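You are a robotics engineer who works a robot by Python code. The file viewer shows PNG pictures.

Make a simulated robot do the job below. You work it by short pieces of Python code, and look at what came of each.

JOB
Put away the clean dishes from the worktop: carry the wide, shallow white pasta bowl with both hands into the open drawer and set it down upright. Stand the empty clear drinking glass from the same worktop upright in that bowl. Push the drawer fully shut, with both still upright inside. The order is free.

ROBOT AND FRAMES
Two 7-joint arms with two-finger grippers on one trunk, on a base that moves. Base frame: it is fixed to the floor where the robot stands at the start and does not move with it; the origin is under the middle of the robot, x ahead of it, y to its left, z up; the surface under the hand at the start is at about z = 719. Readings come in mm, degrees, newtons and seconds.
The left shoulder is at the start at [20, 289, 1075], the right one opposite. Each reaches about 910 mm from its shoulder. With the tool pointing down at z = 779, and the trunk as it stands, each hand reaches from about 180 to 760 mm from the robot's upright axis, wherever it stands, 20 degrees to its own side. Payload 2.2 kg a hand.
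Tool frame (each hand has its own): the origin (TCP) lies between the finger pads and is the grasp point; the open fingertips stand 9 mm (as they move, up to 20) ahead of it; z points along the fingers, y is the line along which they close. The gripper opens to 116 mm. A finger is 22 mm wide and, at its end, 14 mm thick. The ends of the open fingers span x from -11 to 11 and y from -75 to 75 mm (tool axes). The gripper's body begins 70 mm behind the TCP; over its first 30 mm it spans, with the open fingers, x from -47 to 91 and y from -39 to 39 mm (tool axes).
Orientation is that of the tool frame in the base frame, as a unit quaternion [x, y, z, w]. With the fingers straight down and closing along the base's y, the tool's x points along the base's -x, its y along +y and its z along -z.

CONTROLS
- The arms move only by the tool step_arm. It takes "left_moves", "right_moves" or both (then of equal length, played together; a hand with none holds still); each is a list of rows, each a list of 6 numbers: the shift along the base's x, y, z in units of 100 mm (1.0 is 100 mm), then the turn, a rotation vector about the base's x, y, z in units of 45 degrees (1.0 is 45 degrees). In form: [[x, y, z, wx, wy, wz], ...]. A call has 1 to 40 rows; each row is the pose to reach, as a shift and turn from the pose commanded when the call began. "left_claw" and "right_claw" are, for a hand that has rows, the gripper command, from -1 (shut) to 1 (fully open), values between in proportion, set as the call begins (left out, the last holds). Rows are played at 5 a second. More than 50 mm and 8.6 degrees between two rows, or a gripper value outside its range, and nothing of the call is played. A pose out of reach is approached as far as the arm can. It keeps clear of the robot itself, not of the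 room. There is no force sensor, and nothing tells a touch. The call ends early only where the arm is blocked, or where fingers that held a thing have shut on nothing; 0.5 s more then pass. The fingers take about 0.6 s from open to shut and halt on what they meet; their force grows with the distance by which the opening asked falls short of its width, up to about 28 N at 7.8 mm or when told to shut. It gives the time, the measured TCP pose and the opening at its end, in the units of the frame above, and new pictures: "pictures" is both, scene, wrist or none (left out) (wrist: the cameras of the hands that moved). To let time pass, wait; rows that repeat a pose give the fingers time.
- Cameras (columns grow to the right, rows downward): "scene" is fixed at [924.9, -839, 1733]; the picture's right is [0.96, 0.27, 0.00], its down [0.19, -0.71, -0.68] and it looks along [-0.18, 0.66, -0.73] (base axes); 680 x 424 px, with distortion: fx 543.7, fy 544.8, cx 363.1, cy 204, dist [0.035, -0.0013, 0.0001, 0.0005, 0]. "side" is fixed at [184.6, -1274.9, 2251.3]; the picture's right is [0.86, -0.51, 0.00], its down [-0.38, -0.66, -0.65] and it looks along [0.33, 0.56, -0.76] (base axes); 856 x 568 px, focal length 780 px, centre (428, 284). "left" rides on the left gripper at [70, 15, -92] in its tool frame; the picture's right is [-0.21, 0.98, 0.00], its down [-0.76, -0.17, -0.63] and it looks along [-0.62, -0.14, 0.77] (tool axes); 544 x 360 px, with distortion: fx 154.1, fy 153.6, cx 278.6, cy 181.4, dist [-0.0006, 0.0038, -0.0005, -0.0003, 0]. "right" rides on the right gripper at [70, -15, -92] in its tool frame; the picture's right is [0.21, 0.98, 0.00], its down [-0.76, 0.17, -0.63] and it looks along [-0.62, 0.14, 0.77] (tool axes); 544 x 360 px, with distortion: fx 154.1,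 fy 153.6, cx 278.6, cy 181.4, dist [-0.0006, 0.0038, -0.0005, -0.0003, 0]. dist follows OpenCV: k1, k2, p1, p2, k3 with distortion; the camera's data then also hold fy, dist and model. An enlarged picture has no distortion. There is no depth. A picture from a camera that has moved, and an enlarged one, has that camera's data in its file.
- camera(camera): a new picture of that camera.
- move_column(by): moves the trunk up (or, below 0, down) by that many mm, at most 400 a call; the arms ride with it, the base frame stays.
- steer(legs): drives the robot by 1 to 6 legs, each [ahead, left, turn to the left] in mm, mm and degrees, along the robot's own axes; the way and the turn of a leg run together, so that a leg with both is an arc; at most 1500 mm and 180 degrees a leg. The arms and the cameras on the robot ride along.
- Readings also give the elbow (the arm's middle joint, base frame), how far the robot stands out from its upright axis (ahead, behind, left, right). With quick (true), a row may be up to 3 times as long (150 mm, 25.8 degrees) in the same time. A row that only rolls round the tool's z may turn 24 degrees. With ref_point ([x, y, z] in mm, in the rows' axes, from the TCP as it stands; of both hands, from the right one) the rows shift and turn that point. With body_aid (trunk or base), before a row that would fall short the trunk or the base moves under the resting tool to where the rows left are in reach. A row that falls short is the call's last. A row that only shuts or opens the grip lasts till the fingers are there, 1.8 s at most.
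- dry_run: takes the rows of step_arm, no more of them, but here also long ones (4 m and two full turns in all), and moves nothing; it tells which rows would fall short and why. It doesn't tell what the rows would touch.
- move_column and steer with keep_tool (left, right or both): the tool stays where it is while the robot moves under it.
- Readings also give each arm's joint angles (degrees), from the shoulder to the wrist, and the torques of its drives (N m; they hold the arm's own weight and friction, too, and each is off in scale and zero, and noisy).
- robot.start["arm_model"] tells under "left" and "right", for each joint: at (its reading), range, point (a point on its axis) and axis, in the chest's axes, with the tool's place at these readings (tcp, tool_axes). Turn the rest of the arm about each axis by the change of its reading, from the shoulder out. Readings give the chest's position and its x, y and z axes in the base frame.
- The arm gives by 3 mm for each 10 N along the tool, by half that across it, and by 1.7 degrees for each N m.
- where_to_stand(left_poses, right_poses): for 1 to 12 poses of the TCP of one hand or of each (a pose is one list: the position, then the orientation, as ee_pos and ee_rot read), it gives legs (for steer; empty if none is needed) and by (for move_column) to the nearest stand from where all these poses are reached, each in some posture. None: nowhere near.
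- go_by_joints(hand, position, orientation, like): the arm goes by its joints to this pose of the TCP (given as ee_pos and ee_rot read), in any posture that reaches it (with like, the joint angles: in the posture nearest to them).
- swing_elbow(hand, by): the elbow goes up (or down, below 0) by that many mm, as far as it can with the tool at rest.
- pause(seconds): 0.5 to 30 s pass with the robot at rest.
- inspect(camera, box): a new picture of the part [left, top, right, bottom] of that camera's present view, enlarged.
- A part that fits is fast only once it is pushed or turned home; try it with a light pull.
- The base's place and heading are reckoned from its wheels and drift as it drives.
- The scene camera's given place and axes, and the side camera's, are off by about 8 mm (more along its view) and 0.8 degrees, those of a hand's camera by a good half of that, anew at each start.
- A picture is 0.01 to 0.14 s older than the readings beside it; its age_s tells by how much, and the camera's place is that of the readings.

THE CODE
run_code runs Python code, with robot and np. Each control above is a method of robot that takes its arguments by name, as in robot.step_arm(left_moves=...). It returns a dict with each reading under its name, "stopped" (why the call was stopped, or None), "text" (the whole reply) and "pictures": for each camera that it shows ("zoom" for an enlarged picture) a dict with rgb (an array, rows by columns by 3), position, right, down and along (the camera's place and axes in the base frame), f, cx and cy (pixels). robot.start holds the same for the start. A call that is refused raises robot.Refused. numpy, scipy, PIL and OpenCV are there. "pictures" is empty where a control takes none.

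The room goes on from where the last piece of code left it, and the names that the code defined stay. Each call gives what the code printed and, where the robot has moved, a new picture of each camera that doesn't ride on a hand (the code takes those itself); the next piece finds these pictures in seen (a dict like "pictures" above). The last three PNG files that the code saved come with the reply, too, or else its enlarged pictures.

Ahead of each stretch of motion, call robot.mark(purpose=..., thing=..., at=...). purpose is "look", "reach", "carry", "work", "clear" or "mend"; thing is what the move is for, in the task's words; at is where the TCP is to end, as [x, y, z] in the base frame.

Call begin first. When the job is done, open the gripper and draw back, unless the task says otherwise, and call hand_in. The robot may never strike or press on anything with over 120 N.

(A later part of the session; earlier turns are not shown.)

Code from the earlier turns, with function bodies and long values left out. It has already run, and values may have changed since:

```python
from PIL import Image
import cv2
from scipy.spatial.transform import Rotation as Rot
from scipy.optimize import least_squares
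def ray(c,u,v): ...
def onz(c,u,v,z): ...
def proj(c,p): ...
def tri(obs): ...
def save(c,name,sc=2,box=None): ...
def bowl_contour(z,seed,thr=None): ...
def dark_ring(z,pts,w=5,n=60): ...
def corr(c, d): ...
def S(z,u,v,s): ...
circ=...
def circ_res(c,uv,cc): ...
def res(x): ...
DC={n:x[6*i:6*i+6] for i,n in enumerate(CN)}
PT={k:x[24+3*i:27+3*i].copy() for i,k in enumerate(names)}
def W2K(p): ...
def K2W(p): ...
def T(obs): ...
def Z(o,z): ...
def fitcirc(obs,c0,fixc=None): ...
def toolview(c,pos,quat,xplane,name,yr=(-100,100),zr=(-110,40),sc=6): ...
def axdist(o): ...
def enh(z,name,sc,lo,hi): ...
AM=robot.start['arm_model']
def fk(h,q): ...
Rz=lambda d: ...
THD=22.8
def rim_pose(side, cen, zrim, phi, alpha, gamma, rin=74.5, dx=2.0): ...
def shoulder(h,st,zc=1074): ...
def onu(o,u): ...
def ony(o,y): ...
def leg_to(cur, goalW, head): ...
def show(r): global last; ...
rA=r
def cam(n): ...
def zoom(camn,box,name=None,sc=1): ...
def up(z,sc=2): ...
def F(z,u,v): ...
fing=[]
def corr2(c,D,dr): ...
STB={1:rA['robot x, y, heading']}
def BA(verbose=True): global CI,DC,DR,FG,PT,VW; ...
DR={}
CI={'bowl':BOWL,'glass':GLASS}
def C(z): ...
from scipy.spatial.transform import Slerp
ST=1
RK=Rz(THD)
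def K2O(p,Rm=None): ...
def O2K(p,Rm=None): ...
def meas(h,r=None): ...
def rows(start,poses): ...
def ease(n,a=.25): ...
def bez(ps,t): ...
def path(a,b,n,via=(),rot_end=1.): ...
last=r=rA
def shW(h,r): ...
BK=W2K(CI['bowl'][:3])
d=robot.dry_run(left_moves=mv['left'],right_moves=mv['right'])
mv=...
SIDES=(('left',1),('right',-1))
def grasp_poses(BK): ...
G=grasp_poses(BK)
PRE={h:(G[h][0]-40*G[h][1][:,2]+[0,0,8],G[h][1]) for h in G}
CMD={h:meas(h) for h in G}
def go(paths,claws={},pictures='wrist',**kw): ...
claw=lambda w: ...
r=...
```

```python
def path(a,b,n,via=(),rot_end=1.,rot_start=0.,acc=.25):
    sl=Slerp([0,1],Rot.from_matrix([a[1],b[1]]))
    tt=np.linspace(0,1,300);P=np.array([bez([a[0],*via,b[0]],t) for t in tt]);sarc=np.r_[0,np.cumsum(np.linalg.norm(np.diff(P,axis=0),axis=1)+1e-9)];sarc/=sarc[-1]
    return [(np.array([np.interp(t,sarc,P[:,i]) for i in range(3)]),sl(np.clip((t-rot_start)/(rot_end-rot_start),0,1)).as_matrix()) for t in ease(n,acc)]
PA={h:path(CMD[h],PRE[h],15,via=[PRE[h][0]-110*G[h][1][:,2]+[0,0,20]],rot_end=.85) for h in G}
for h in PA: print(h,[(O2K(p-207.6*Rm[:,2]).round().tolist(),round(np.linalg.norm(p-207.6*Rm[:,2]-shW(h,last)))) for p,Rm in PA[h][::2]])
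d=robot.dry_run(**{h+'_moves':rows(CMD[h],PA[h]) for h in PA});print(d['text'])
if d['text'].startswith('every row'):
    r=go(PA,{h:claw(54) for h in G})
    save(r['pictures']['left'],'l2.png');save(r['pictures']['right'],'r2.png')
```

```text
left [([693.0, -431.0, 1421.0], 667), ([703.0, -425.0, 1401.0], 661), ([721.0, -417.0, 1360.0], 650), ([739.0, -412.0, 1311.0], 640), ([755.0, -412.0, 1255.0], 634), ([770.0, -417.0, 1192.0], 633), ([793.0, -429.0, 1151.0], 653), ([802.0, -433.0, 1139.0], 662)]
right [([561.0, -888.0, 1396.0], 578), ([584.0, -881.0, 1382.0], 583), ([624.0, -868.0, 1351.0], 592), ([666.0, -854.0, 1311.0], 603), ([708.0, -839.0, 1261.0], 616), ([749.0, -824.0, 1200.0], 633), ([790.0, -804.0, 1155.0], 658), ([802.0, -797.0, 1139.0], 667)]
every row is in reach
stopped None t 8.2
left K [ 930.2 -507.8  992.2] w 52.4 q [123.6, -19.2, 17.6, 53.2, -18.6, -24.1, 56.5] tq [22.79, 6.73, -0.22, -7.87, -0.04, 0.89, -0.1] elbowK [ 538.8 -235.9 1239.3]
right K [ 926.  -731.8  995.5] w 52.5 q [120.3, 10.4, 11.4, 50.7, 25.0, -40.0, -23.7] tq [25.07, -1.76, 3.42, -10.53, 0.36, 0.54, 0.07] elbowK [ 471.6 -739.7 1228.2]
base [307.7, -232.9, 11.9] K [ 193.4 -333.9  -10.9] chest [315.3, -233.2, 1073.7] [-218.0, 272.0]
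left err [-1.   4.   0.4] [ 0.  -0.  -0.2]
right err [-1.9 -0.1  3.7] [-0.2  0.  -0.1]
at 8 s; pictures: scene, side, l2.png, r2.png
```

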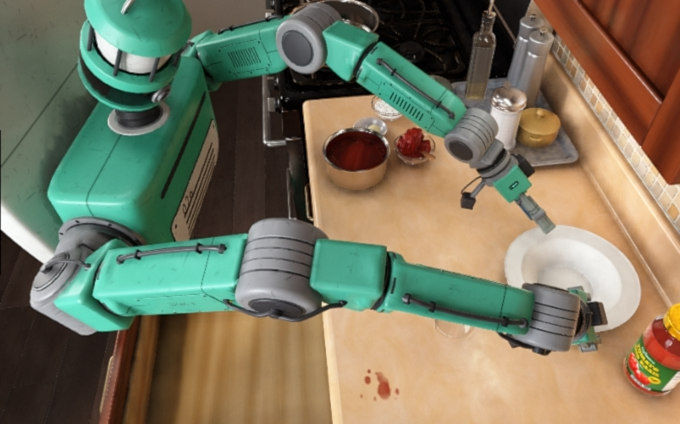

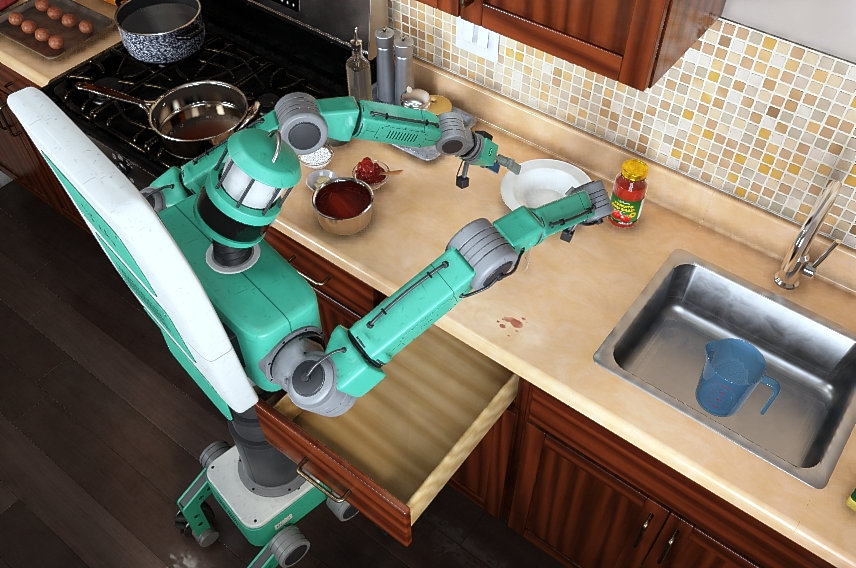

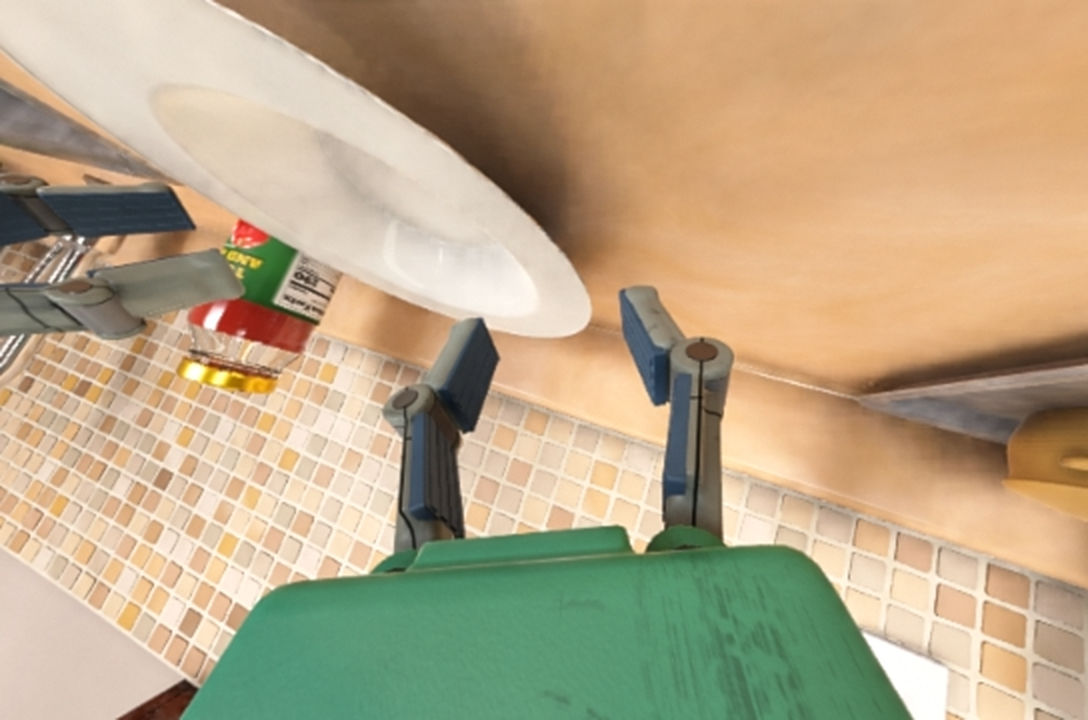

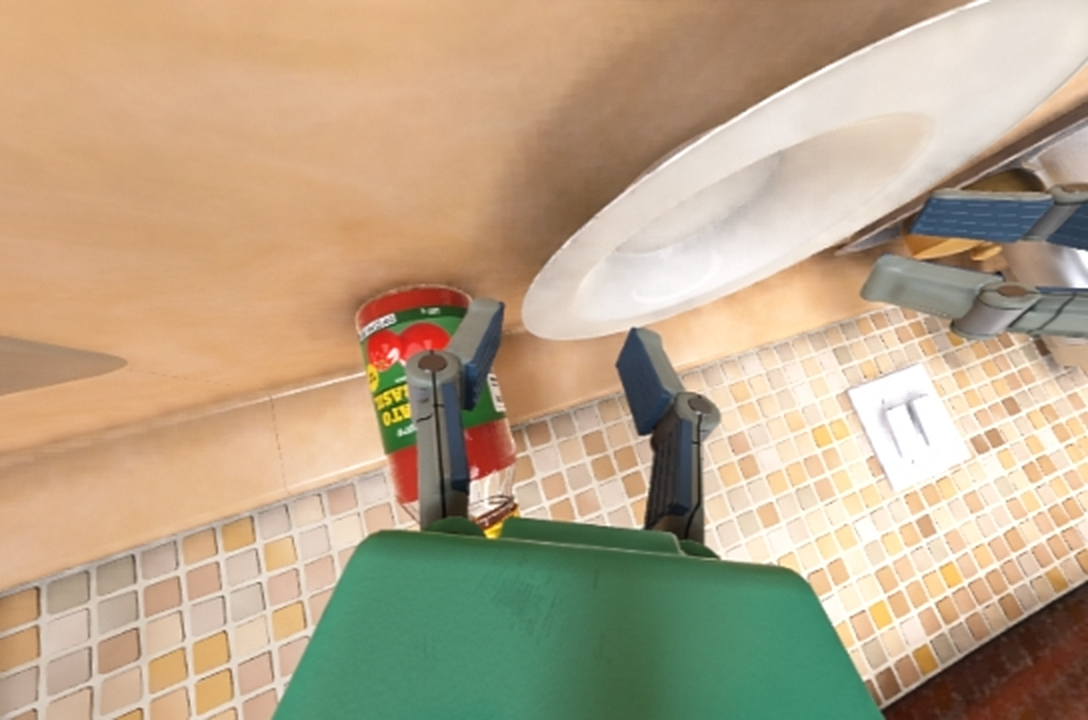

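```python
rP=r
L2=cam('left');R2=cam('right');L2['st']=R2['st']=1
print(L2['position'],r['pictures']['left']['position'],R2['position'],r['pictures']['right']['position'])
toolview(corr(L2,DC['left']),r['left_ee_pos'],r['left_ee_rot'],10.5,'t1.png',yr=(-60,60),zr=(-80,40),sc=6)
toolview(corr(R2,DC['right']),r['right_ee_pos'],r['right_ee_rot'],10.5,'t2.png',yr=(-60,60),zr=(-80,40),sc=6)
Image.fromarray(np.hstack([np.array(Image.open('t1.png')),np.array(Image.open('t2.png'))])).save('t3.png')
def ring(cc,n=120):
    a=np.linspace(0,2*np.pi,n,endpoint=False);return np.stack([cc[0]+cc[3]*np.cos(a),cc[1]+cc[3]*np.sin(a),0*a+cc[2]],1)
def overlay(c,Ps,name,sc=2,cc=None):
    im=cv2.resize(c['rgb'],None,fx=sc,fy=sc,interpolation=cv2.INTER_CUBIC);k=cc or C(c)
    for P in Ps:
        P=np.atleast_2d(P);P=P[(P-k['position'])@k['along']>5]
        if len(P)==0: continue
        for u,v in proj(k,P):
            if abs(u)<3000 and abs(v)<3000: cv2.circle(im,(int(round((u+.5)*sc-.5)),int(round((v+.5)*sc-.5))),1,(0,0,255),-1)
    Image.fromarray(im).save(name)
b=CI['bowl'];rg=[ring(b),ring([b[0],b[1],b[2]-2.8,84]),ring([b[0],b[1],919.5,49])]
overlay(L2,rg,'o1.png');overlay(R2,rg,'o2.png')
```

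```text
[ 940.1 -126.5 1011.8] [ 940.1 -126.5 1011.8] [1043.7 -382.1 1015.1] [1043.7 -382.1 1015.1]
at 8 s; pictures: t3.png, o1.png, o2.png
```

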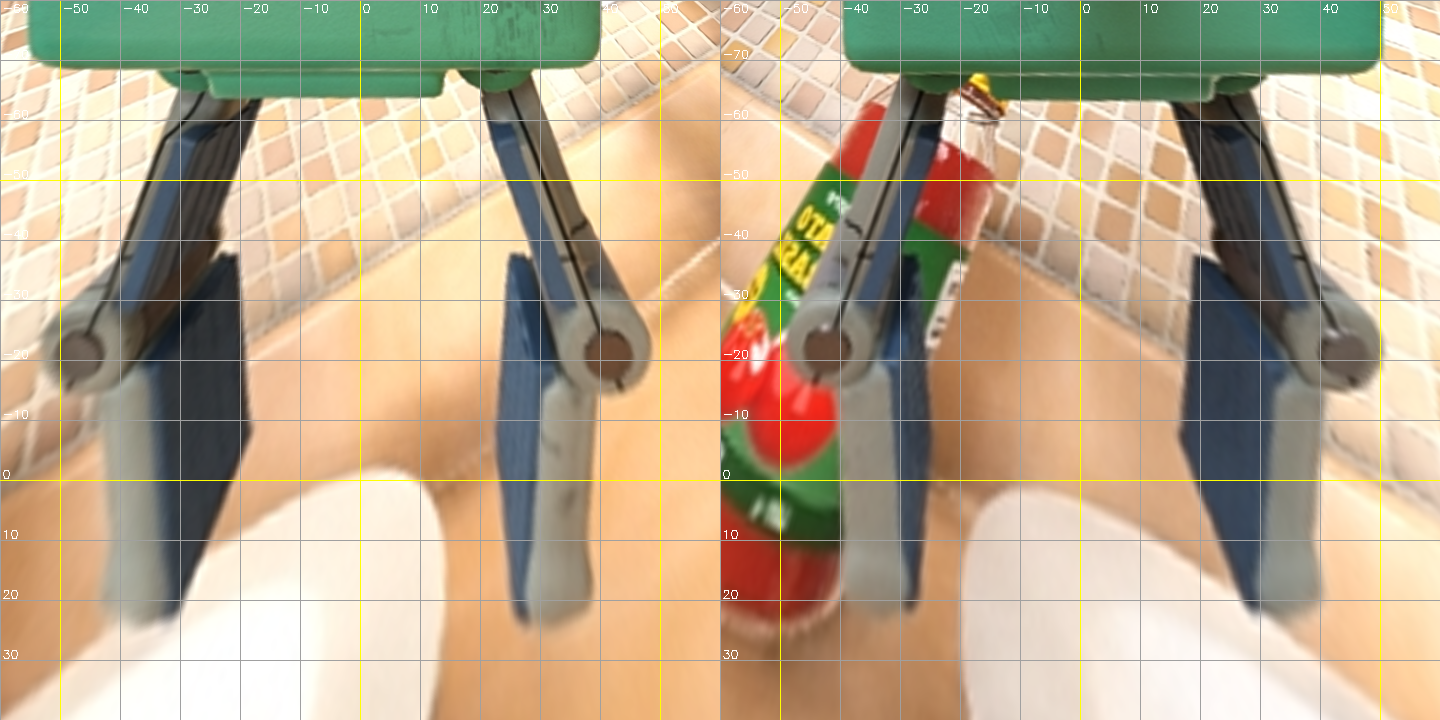

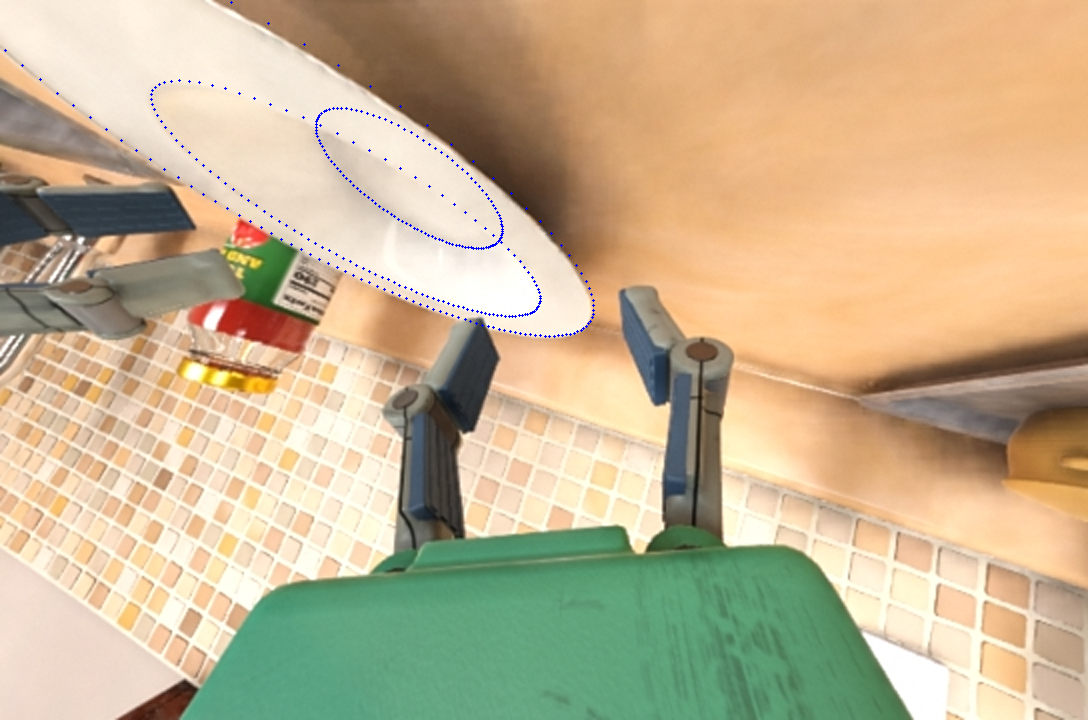

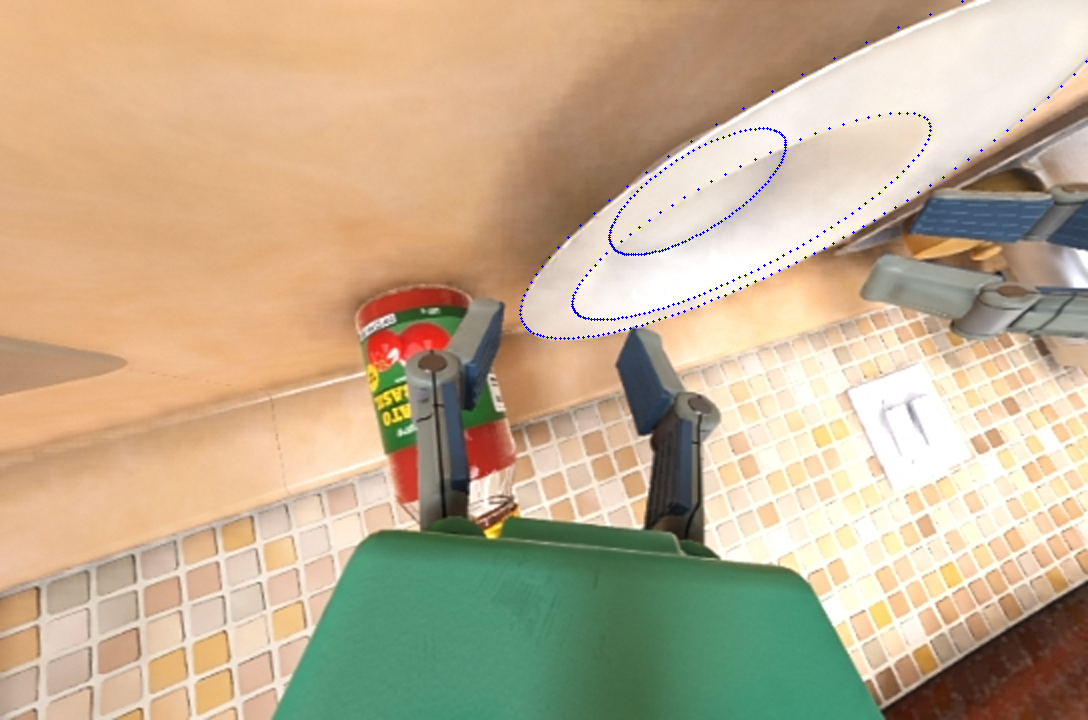

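```python
TC={}
for h,c in(('left',L2),('right',R2)):
    p,Rm=meas(h,rP);TC[h]={'position':Rm.T@(c['position']-p),**{a:Rm.T@c[a] for a in('right','down','along')}}
    with np.printoptions(precision=4): print(TC[h])
for zt,sg,i,uv in fing: zt.update(TC[zt['cam']])
U=lambda l,s=2:(np.array(l,float)+.5)/s-.5
def undist(c,uv):
    K=np.array([[c['f'],0,c['cx']],[0,c['fy'],c['cy']],[0,0,1]])
    return cv2.undistortPoints(np.array(uv,float)[:,None],K,np.array(c['dist'],float),P=K)[:,0]
from scipy.ndimage import map_coordinates
def edge_pts(c,cc,w=5,n=90,k=None):
    k=k or C(c);P=ring(cc,n);ok=(P-k['position'])@k['along']>10
    q=proj(k,P);a=np.linspace(0,2*np.pi,n,endpoint=False)+1e-3
    t=proj(k,np.stack([cc[0]+cc[3]*np.cos(a),cc[1]+cc[3]*np.sin(a),0*a+cc[2]],1))-q;t/=np.linalg.norm(t,axis=1,keepdims=True);nn=np.stack([t[:,1],-t[:,0]],1)
    o=proj(k,ring([cc[0],cc[1],cc[2],cc[3]+1],n))-q;nn*=np.sign((o*nn).sum(1))[:,None]
    im=cv2.GaussianBlur(c['rgb'].astype(float),(0,0),.6);sat=(im[...,0]-im[...,2])/(im[...,0]+im[...,2]+1);bl=im[...,2]
    out=[];H,W=sat.shape
    for i in range(n):
        if not ok[i] or not(w<q[i,0]<W-w and w<q[i,1]<H-w): continue
        ss=np.linspace(-w,w,8*w+1);pp=q[i]+ss[:,None]*nn[i];v=map_coordinates(bl,[pp[:,1],pp[:,0]],order=1);sv=map_coordinates(sat,[pp[:,1],pp[:,0]],order=1)
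        if sv[0]<.08 and v[0]>140 and sv[-1]>.15 and v[0]-v[-1]>30:
            j=np.argmax(v<(v[0]+v[-1])/2);out.append(pp[j])
    return np.array(out)
eL=edge_pts(L2,CI['bowl']);eR=edge_pts(R2,CI['bowl']);print(len(eL),len(eR))
circ['bowl']=circ['bowl'][:5]+[(L2,eL),(R2,eR)]
BA()
for k,v in VW.items():
    with np.printoptions(precision=2): print(k[0],v)
BH={}
for h,c,e_ in(('left',L2,eL),('right',R2,eR)):
    s_=least_squares(lambda p:circ_res(C(c),e_,np.r_[p,CI['bowl'][3]]),CI['bowl'][:3],loss='soft_l1',f_scale=.3);BH[h]=W2K(s_.x);print(h,BH[h],np.abs(s_.fun).mean())
```

```text
{'position': array([ 71.2983,  14.2006, -92.1841]), 'right': array([-0.2145,  0.9767, -0.0016]), 'down': array([-0.7561, -0.1671, -0.6328]), 'along': array([-0.6184, -0.1345,  0.7744])}
{'position': array([ 70.2605, -15.0325, -91.4307]), 'right': array([0.2153, 0.9765, 0.0018]), 'down': array([-0.7563,  0.168 , -0.6324]), 'along': array([-0.6179,  0.1347,  0.7747])}
55 67
cost 40.60258470123334 632
scene [  0.29  -7.97 -16.72   0.16  -0.24   0.18] [2.7  3.1  2.47 0.17 0.15 0.15]
side [ 0.53 -1.22  1.53  0.08 -0.69 -0.43] [3.91 3.7  4.14 0.12 0.14 0.16]
left [ 2.83  1.25  6.55  0.2  -0.17 -0.19] [0.26 0.52 1.3  0.12 0.12 0.05]
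right [-2.17 -2.34 -3.18 -0.07 -0.4   0.04] [0.33 0.53 1.41 0.12 0.14 0.06]
drift {1: array([-0.73, -1.77,  0.51])} {1: array([1.53, 1.96, 0.16])}
fing [ 10.55  64.06   8.66  50.74 -28.63  12.07  59.6  -36.13  10.22  50.82
 -38.03  10.47  53.11 -40.28]
A [ 580.5 -745.4  913.5] [1.8 1.2 1.1]
B [ 584.7 -730.6  913.5] [1.8 1.2 1.1]
C [ 624.4 -770.1  913.5] [1.8 1.3 1.1]
D [ 567.  -769.9  913.5] [1.8 1.2 1.2]
spoon [ 777.4 -311.   981.2] [2.2 2.3 2.4]
knob [836.8 -33.5 985. ] [2.5 4.5 3.3]
dfl_L [ 169.6 -451.6  726.8] [3.  3.4 7.7]
dfl_R [ 171.2 -797.4  720.5] [2.9 4.7 7.9]
dtop_L [ 168.2 -447.2  807.9] [2.2 2.  3.9]
dtop_R [ 169.4 -798.8  807.6] [2.5 4.1 6.1]
front_L [ 140.7 -423.1  853.4] [1.9 1.8 3.1]
front_R [ 142.  -825.4  851.7] [2.1 2.3 3.2]
bowl [ 960.2 -616.7  957.9] 114.7 [2.1 1.4 0.7 0.3]
glass [ 742.3 -663.7 1004.4] 38.8 [1.7 1.2 0.8 0.2]
left [-0.06  0.    0.08  0.04 -0.01  0.02]
left [-0.04  0.01 -0.25 -0.03 -0.02  0.  ]
left [-0.15 -0.07 -0.05  0.04 -0.01 -0.02]
right [ 0.06 -0.03 -0.01  0.01 -0.    0.  ]
right [ 0.02  0.09  0.02 -0.01 -0.    0.  ]
right [ 0.01 -0.2   0.2   0.03 -0.02 -0.05]
left [ 960.7 -615.9  958.1] 0.4662266438565321
right [ 958.4 -618.1  959.4] 0.3401419744864897
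at 8 s; pictures: none, as the robot has not moved
```

```python
TC['left']['position']=np.array([70,15,-92.]);TC['right']['position']=np.array([70,-15,-92.])
for h,sg in SIDES:
    TC[h]['right']=np.array([-sg*.2148,.9767,0]);TC[h]['along']=np.array([-.6180,-sg*.1358,.7744]);TC[h]['along']/=np.linalg.norm(TC[h]['along']);TC[h]['down']=np.cross(TC[h]['along'],TC[h]['right'])
for zt,sg,i,uv in fing: zt.update(TC[zt['cam']])
BA(False);print(DC,DR,W2K(CI['bowl'][:3]),CI['bowl'][3],PT['A'][2])
def tcp_from_cam(c):
    t=TC[c['cam']];Rm=np.stack([c['right'],c['down'],c['along']],1)@np.stack([t['right'],t['down'],t['along']],1).T
    Rm=Rot.from_matrix(Rm).as_matrix();return c['position']-Rm@t['position'],Rm
for h,c,e_ in(('left',L2,eL),('right',R2,eR)):
    s_=least_squares(lambda p:circ_res(C(c),e_,np.r_[p,CI['bowl'][3]]),CI['bowl'][:3],loss='soft_l1',f_scale=.3);BH[h]=W2K(s_.x);print(h,BH[h],tcp_from_cam(c)[0],meas(h)[0])
# finger pivot from knuckle + tip at two openings
def toolpt(h,uv,xp):
    c=dict(L2 if h=='left' else R2);c.update(TC[h]);o,d=ray(corr(c,DC[h]),*U(uv));return o+d*(xp-o[0])/d[0]
print('knuckles',toolpt('left',(404,398),12),toolpt('left',(702,350),12),toolpt('right',(432,362),12),toolpt('right',(700,405),12))
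print('tips',toolpt('left',(481,318),10.5),toolpt('left',(620,292),10.5),toolpt('right',(503,303),10.5),toolpt('right',(632,328),10.5))
piv=np.array([24,-71.5])
def fpt(p,t):
    a=np.radians(t);d=np.array(p)-piv;return piv+[d[0]*np.cos(a)-d[1]*np.sin(a),d[0]*np.sin(a)+d[1]*np.cos(a)]
print([ (t,fpt((59.6,-36.1),t),fpt((64,8.7),t)) for t in(23,24,30)])
def rim_pose2(rin,dx,alpha=64,gamma=38):
    _,Rm,_,_=rim_pose(1,[0,0],0,0,alpha,gamma)
    pin=np.array([dx,rin,-3-(84-rin)])
    for t in np.arange(20,40,.05):
        tip=fpt((63.4,8.7),t);root=fpt((50.1,-28.4),t)
        tcp=pin-Rm@[10,-tip[0],tip[1]-.5]
        # outer pad cut by plane z=-2.5
        best=None
        for xx in np.linspace(-10.5,10.5,15):
            a=tcp+Rm@[xx,*tip];b=tcp+Rm@[xx,*root];s_=(-2.5-a[2])/(b[2]-a[2])
            if 0<=s_<=1:
                q=a+s_*(b-a);rr=np.hypot(q[0],q[1])
                if best is None or rr<best[0]: best=(rr,xx,s_,q)
        if best and best[0]<=114.5: 
            low=(tcp+Rm@[10,*fpt((73,3),23.5)])[2]
            return tcp,t,2*tip[0],best,low
for rin,dx in[(72.5,0),(72.5,3),(74,2),(71,3)]: print(rin,dx,rim_pose2(rin,dx))
```

```text
{'scene': array([  0.1,  -7.9, -16.7,   0.2,  -0.3,   0.2]), 'side': array([ 0.9, -0.9,  1. ,  0.1, -0.7, -0.5]), 'left': array([ 1.8,  0.6,  5.4,  0.2, -0.1, -0.2]), 'right': array([-2.3, -2.8, -3.2, -0.1, -0.4, -0. ])} {1: array([-0.7, -1. ,  0.5])} [ 959.8 -616.1  957.7] 114.6469473078802 913.3244431709029
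left [ 960.1 -615.8  957.8] [1053.6 -108.8  991.9] [1054.3 -107.6  992.2]
right [ 958.8 -617.3  958.7] [1137.3 -315.6  994.9] [1137.2 -315.8  995.5]
knuckles [ 12.  -42.2 -24.5] [ 12.   41.8 -24.7] [ 12.  -41.8 -24.9] [ 12.   41.3 -24.7]
tips [ 10.5 -27.8  18.6] [10.5 27.3 17.7] [ 10.5 -27.7  18.5] [10.5 27.1 18.2]
[(23, array([ 42.9, -25. ]), array([29.5, 18. ])), (24, array([ 42.1, -24.7]), array([27.9, 18. ])), (30, array([ 37.1, -23. ]), array([18.5, 18. ]))]
72.5 0 (array([-2.4, 93.3, -3.1]), np.float64(32.80000000000018), np.float64(27.34665142610787), (np.float64(114.36517682245773), np.float64(-10.5), np.float64(0.5583359322334596), array([  3.3, 114.3,  -2.5])), np.float64(-37.409688564073534))
72.5 3 (array([ 0.6, 93.3, -3.1]), np.float64(32.80000000000018), np.float64(27.34665142610787), (np.float64(114.49012217886055), np.float64(-10.5), np.float64(0.5583359322334596), array([  6.3, 114.3,  -2.5])), np.float64(-37.409688564073534))
74 2 (array([-0.4, 94.7, -1.6]), np.float64(32.85000000000018), np.float64(27.191749566471827), (np.float64(114.4740347043809), np.float64(-10.5), np.float64(0.491414263128527), array([  6.8, 114.3,  -2.5])), np.float64(-35.88214288425587))
71 3 (array([ 0.6, 91.8, -4.6]), np.float64(32.750000000000185), np.float64(27.50156901416733), (np.float64(114.45792337700237), np.float64(-10.5), np.float64(0.6251423020336849), array([  4.7, 114.4,  -2.5])), np.float64(-38.937285564088995))
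at 8 s; pictures: none, as the robot has not moved
```

```python
for h,c in(('left',L2),('right',R2)):
    a,b=tcp_from_cam(c),meas(h);CMD[h]=((a[0]+b[0])/2,CMD[h][1])
GKp={h:(BH[h]+[-3,sg*92.3,-3.6],rim_pose(sg,[0,0],0,0,64,38)[1]) for h,sg in SIDES}
G={h:K2O(*GKp[h]) for h in GKp}
r=go({h:path(CMD[h],G[h],5) for h in G})
save(r['pictures']['left'],'l2.png');save(r['pictures']['right'],'r2.png')
for h in G:
    c=r['pictures'][h];print(h,tcp_from_cam(c)[0]-G[h][0])
```

```text
stopped None t 10.1
left K [ 957.2 -529.5  954.2] w 52.4 q [111.2, -21.4, 15.8, 35.8, -19.3, -29.8, 54.3] tq [25.23, 3.65, -0.18, -8.37, -0.08, 0.89, 0.02] elbowK [ 559.2 -250.4 1167.1]
right K [ 955.4 -714.9  953. ] w 52.5 q [111.4, 7.2, 12.0, 39.8, 25.1, -41.3, -22.0] tq [27.29, 0.12, 2.92, -10.25, 0.39, 0.65, 0.05] elbowK [ 496.2 -725.9 1179.7]
base [307.7, -232.9, 11.9] K [ 193.4 -333.9  -10.9] chest [315.4, -232.5, 1073.8] [-218.0, 272.0]
left err [0.7 0.5 0. ] [ 0.  -0.  -0.2]
right err [ 1.5  1.5 -2.1] [-0.4  0.1 -0.1]
left [-0.7 -0.2  0.6]
right [ 1.3  1.4 -2.4]
at 10 s; pictures: scene, side, l2.png, r2.png
```

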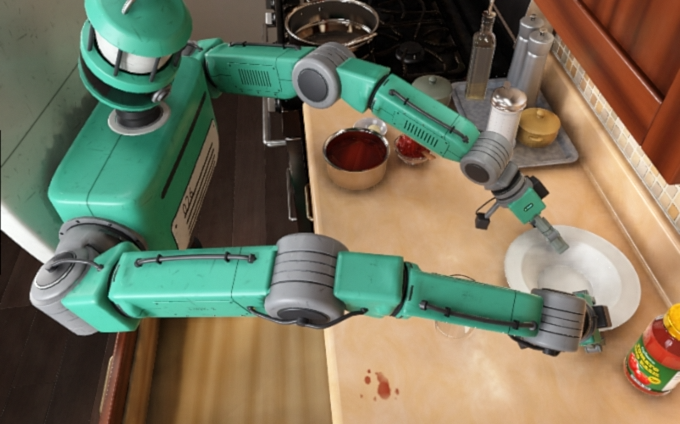

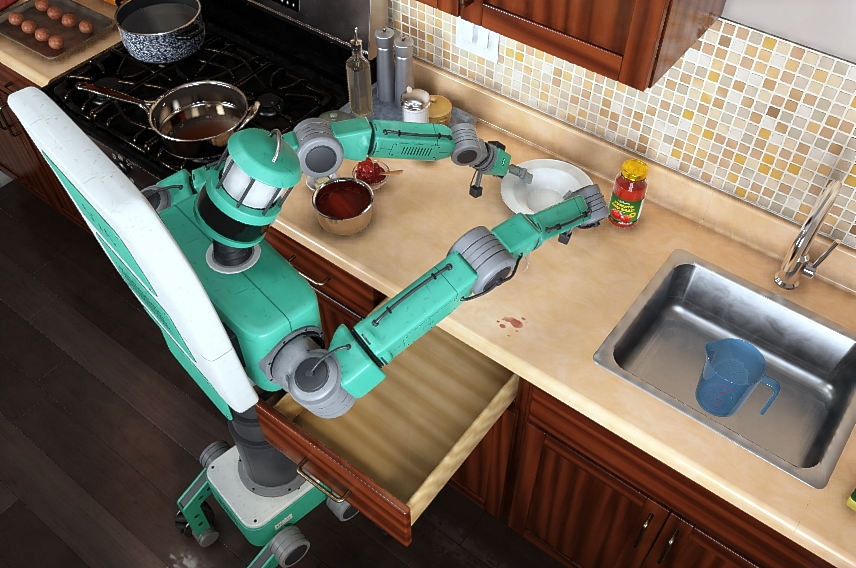

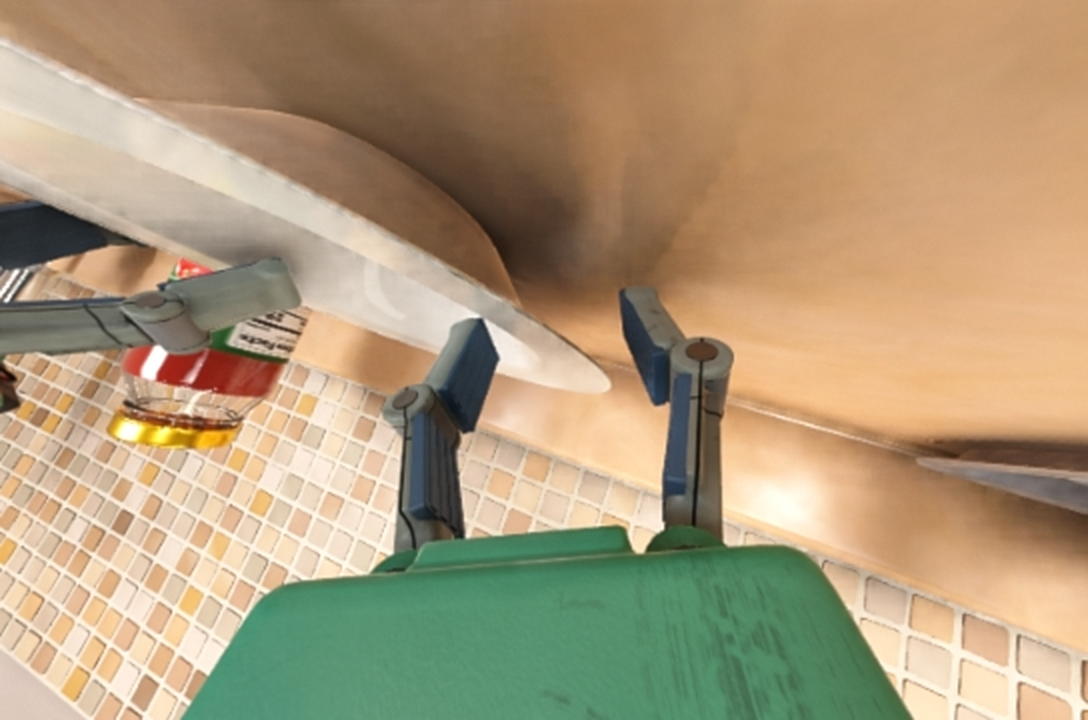

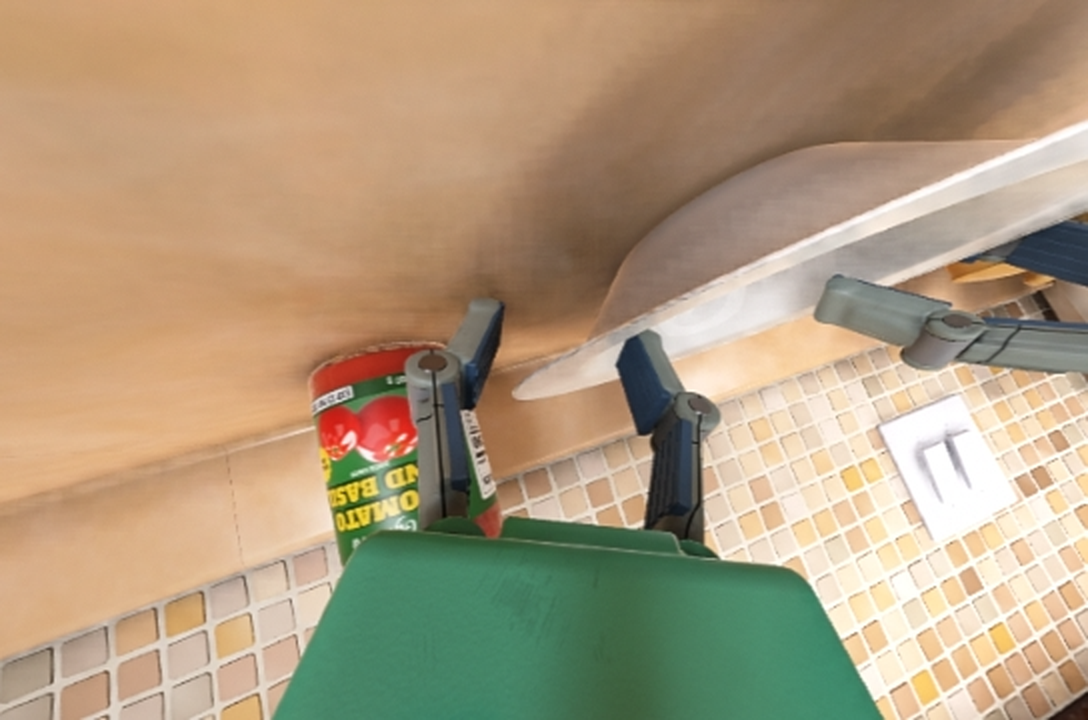

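```python
rG=r
CMD['right']=(CMD['right'][0]+np.array([1.2,.8,-1.4]),CMD['right'][1])
r=go({h:[G[h]]*2 for h in G},{h:-1 for h in G})
save(r['pictures']['left'],'l2.png');save(r['pictures']['right'],'r2.png')
for h in G:
    c=r['pictures'][h];print(h,tcp_from_cam(c)[0]-G[h][0])
```

```text
stopped None t 11.5
left K [ 956.6 -532.1  955.1] w 24.4 q [111.8, -20.9, 16.4, 37.2, -18.8, -28.1, 54.6] tq [23.78, 5.59, -1.53, -7.4, -0.93, 0.0, -0.55] elbowK [ 560.9 -251.3 1172.3]
right K [ 952.2 -711.9  956. ] w 24.8 q [111.5, 7.8, 12.9, 40.0, 25.8, -42.0, -22.3] tq [25.58, 2.37, 0.62, -10.58, -0.67, 1.34, -0.36] elbowK [ 493.9 -729.6 1180. ]
base [307.6, -232.9, 11.9] K [ 193.3 -333.9  -10.9] chest [315.0, -232.2, 1073.9] [-218.0, 272.0]
left err [ 1.1 -2.1  0.9] [-1.6 -0.6 -0.1]
right err [-2.6  3.   0.9] [ 1.3  0.9 -0. ]
left [0.7 0.  0.1]
right [-2.3  3.2 -0.8]
at 12 s; pictures: scene, side, l2.png, r2.png
```

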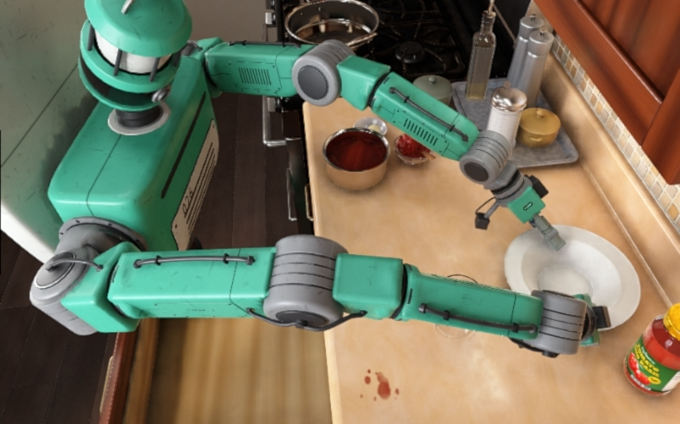

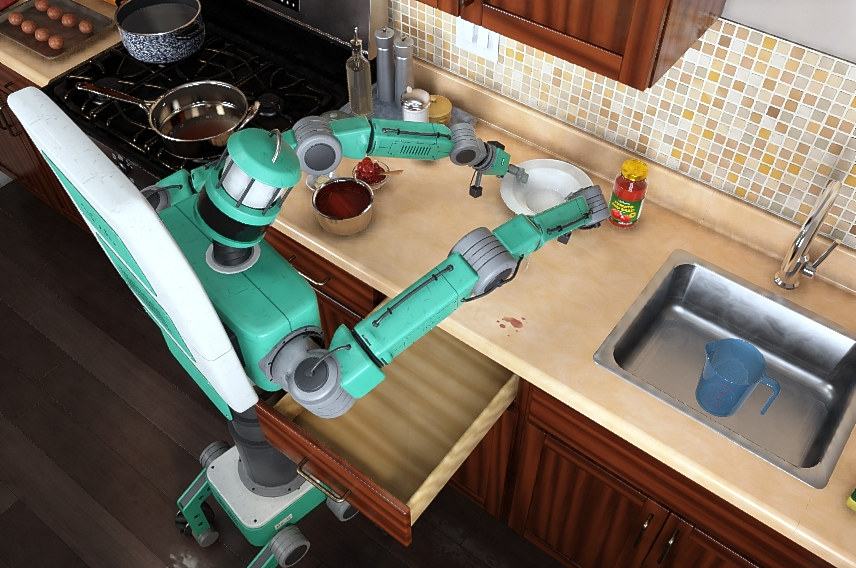

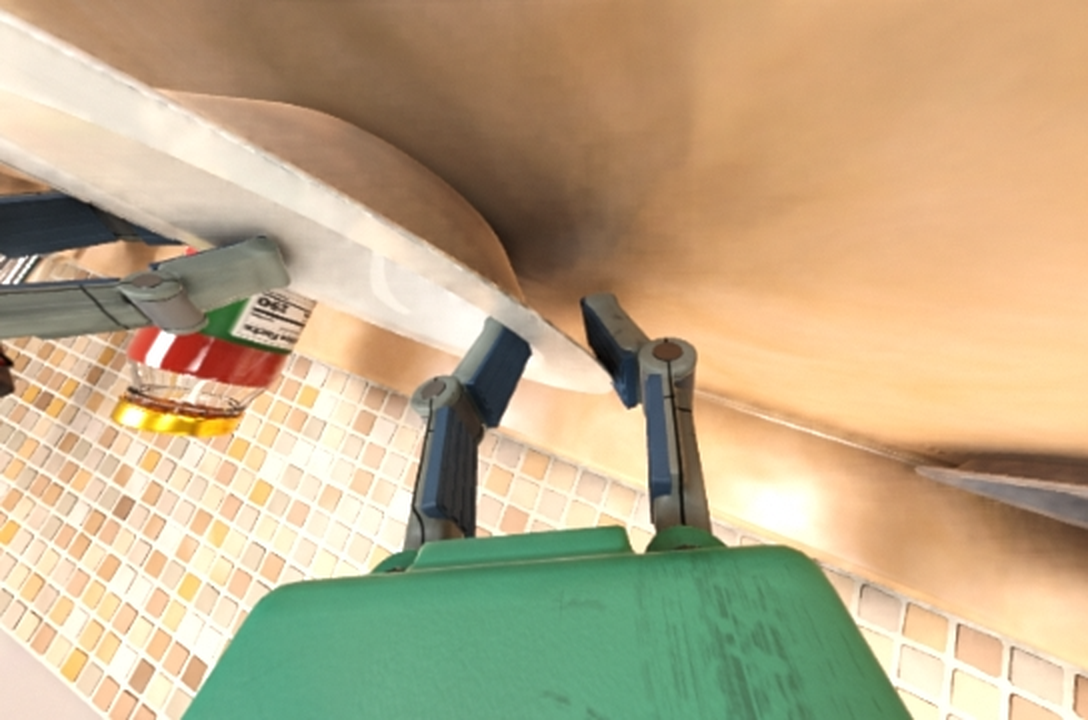

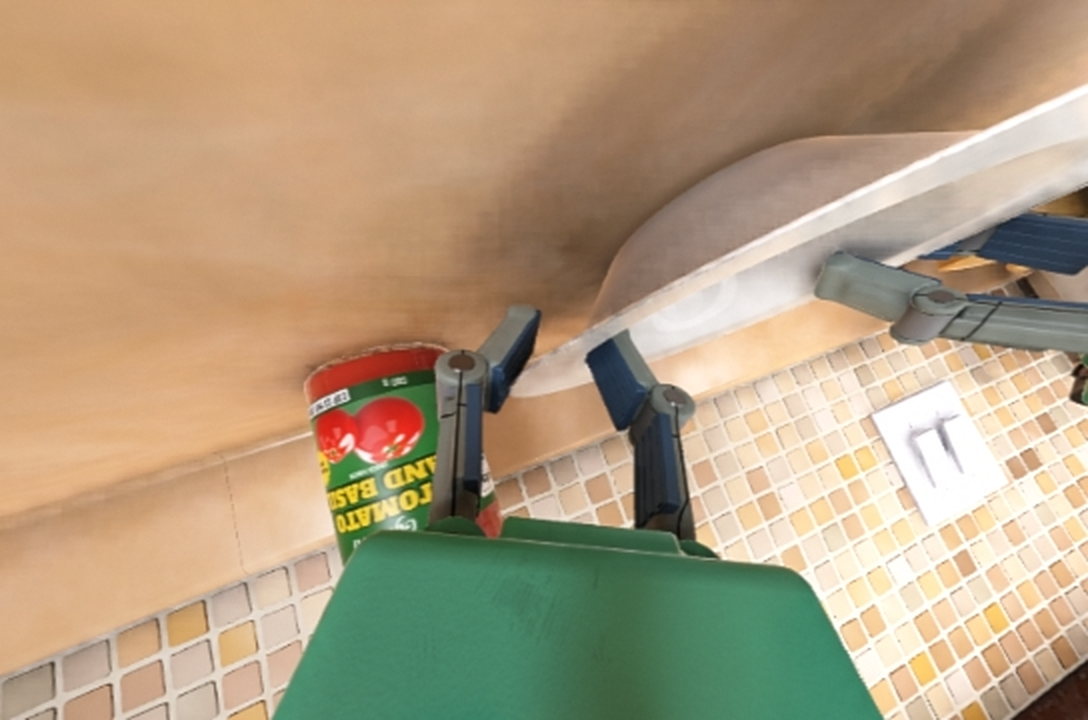

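```python
rC=r
def shift_both(dK,n,via=(),acc=.25):
    Ri=Rz(-DR[ST][2])@RK
    pp=path((np.zeros(3),np.eye(3)),(Ri@np.array(dK,float),np.eye(3)),n,via=[Ri@np.array(v,float) for v in via],acc=acc)
    return {h:[(CMD[h][0]+p,CMD[h][1]) for p,_ in pp] for h in('left','right')}
robot.mark(purpose='carry',thing='white pasta bowl',at=K2W([365,-715,760]).round().tolist())
r=go(shift_both([-5,0,25],4))
save(r['pictures']['left'],'l2.png');save(r['pictures']['right'],'r2.png')
```

```text
stopped None t 12.9
left K [ 950.7 -532.5  980. ] w 24.0 q [115.0, -20.9, 17.0, 39.0, -18.1, -29.4, 54.8] tq [26.57, 7.3, -0.84, -8.53, -0.99, 0.4, -0.64] elbowK [ 554.6 -248.6 1188.6]
right K [ 948.5 -713.9  977.2] w 24.6 q [114.8, 8.2, 12.5, 42.8, 25.4, -42.1, -21.2] tq [28.75, 2.02, 1.48, -12.19, -0.39, 1.75, -0.55] elbowK [ 486.1 -728.4 1198.4]
base [307.7, -232.9, 11.9] K [ 193.4 -333.9  -10.9] chest [315.8, -232.5, 1074.1] [-218.0, 272.0]
left err [ 0.5 -2.9  0.8] [-1.4 -0.4  0. ]
right err [-0.7  1.6 -2.9] [ 1.4  0.9 -0.2]
at 13 s; pictures: scene, side, l2.png, r2.png
```

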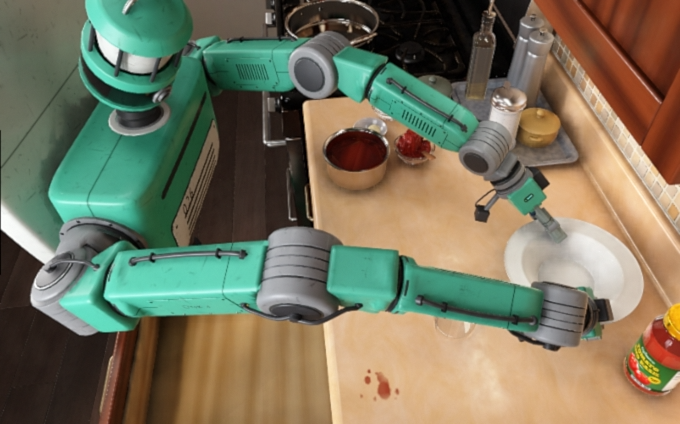

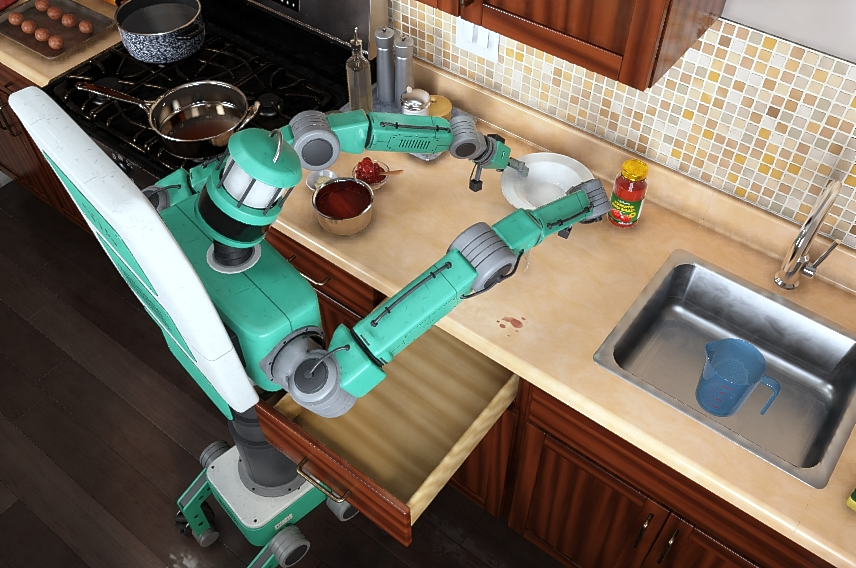

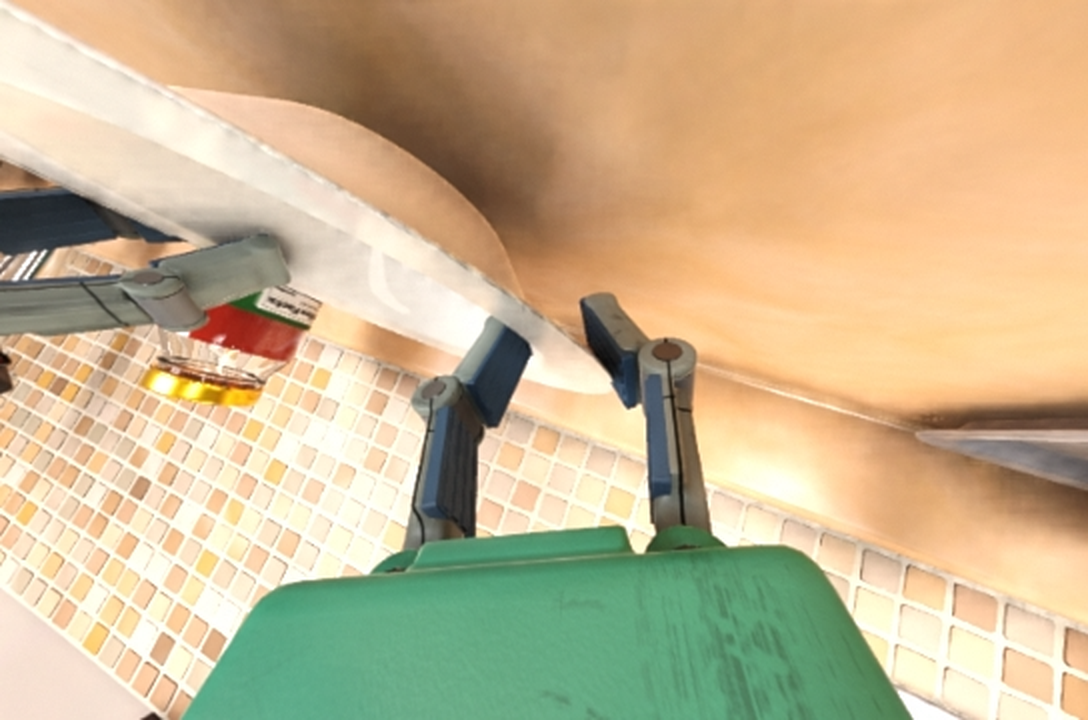

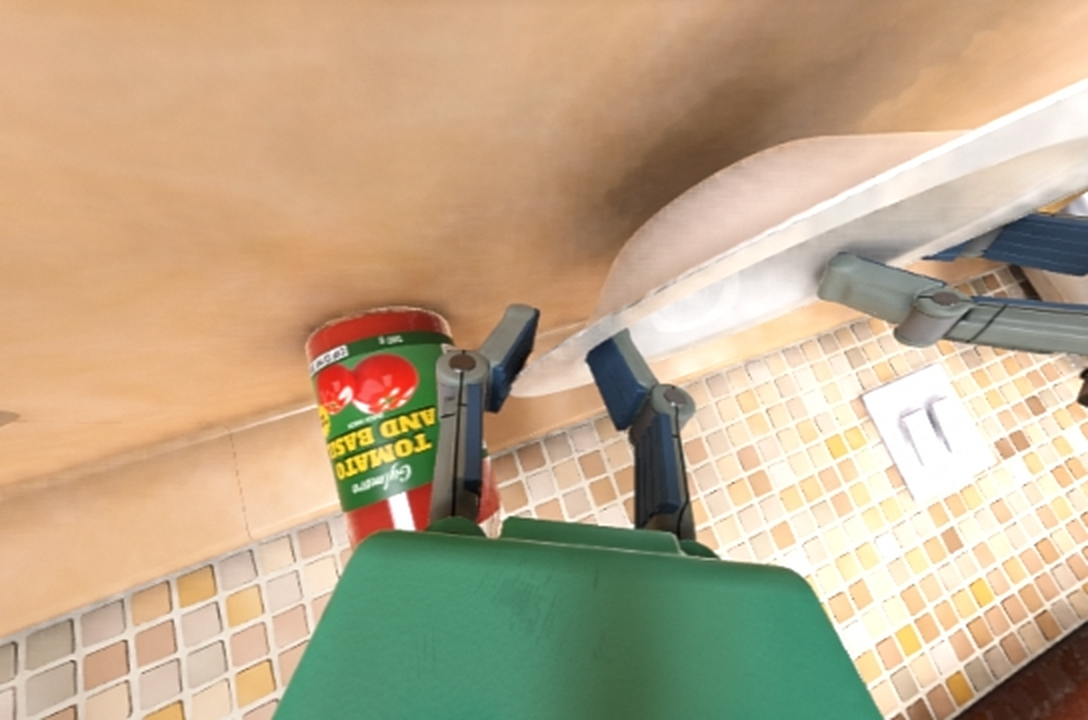

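```python
def baseK(r=None):
    b=(r or last)['robot x, y, heading'];p=O2K([b[0],b[1],0]);return np.array([p[0],p[1],b[2]+DR[ST][2]-THD])
def emu(st,dz,p,Rm):
    b=baseK();Rr=Rz(b[2]-st[2]);return K2O(Rr@(np.array(p)-[st[0],st[1],dz])+[b[0],b[1],0],Rr@Rm)
print(baseK())
for st in[(-20,-450,0),(-20,-520,0),(-20,-620,0),(-20,-480,-10)]:
    pa={}
    for h,sg in SIDES:
        a=emu(st,140,[350,-623+sg*92,960],GKp[h][1]);b_=emu(st,140,[350,-623+sg*92,758],GKp[h][1])
        pa[h]=path(CMD[h],a,20,via=[[a[0][0],a[0][1],CMD[h][0][2]]])+path(a,b_,10)
    print(st,robot.dry_run(**{h+'_moves':rows(CMD[h],pa[h]) for h in pa})['text'])
```

```text
[ 192.4 -334.6  -10.4]
(-20, -450, 0) right hand would fall short: row 15, 16, 17, 18, 19, 20, 21, 22, 23, 24 (row 15: joint 4 at its end (1 is at the shoulder); short by 23.0 mm and 1.0 degrees; another posture of the arm reaches the last pose; with body_aid the robot looks for a place from which the rows are in reach)
(-20, -520, 0) left hand would fall short: row 27, 28, 29, 30 (row 27: joint 5, 7 at its end (1 is at the shoulder); short by 11.0 mm and 1.0 degrees; another posture of the arm reaches the last pose; with body_aid the robot looks for a place from which the rows are in reach)
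right hand would fall short: row 15, 16, 17, 18, 19, 20, 21, 22, 23, 24, 25 (row 15: joint 4 at its end (1 is at the shoulder); short by 29.0 mm and 1.0 degrees; another posture of the arm reaches the last pose; with body_aid the robot looks for a place from which the rows are in reach)
(-20, -620, 0) left hand would fall short: row 16, 17, 18, 19, 20, 21, 23, 24, 25, 26, 27, 28, 29, 30 (row 16: joint 4 at its end (1 is at the shoulder); short by 8.0 mm and 0.0 degrees; another posture of the arm reaches the last pose; with body_aid the robot looks for a place from which the rows are in reach)
right hand would fall short: row 16, 17, 18, 19, 20, 21 (row 16: joint 4 at its end (1 is at the shoulder); short by 27.0 mm and 1.0 degrees; another posture of the arm reaches the last pose; with body_aid the robot looks for a place from which the rows are in reach)
(-20, -480, -10) left hand would fall short: row 29, 30 (row 29: joint 5, 7 at its end (1 is at the shoulder); short by 17.0 mm and 1.0 degrees; another posture of the arm reaches the last pose; with body_aid the robot looks for a place from which the rows are in reach)
at 13 s; pictures: scene, side
```

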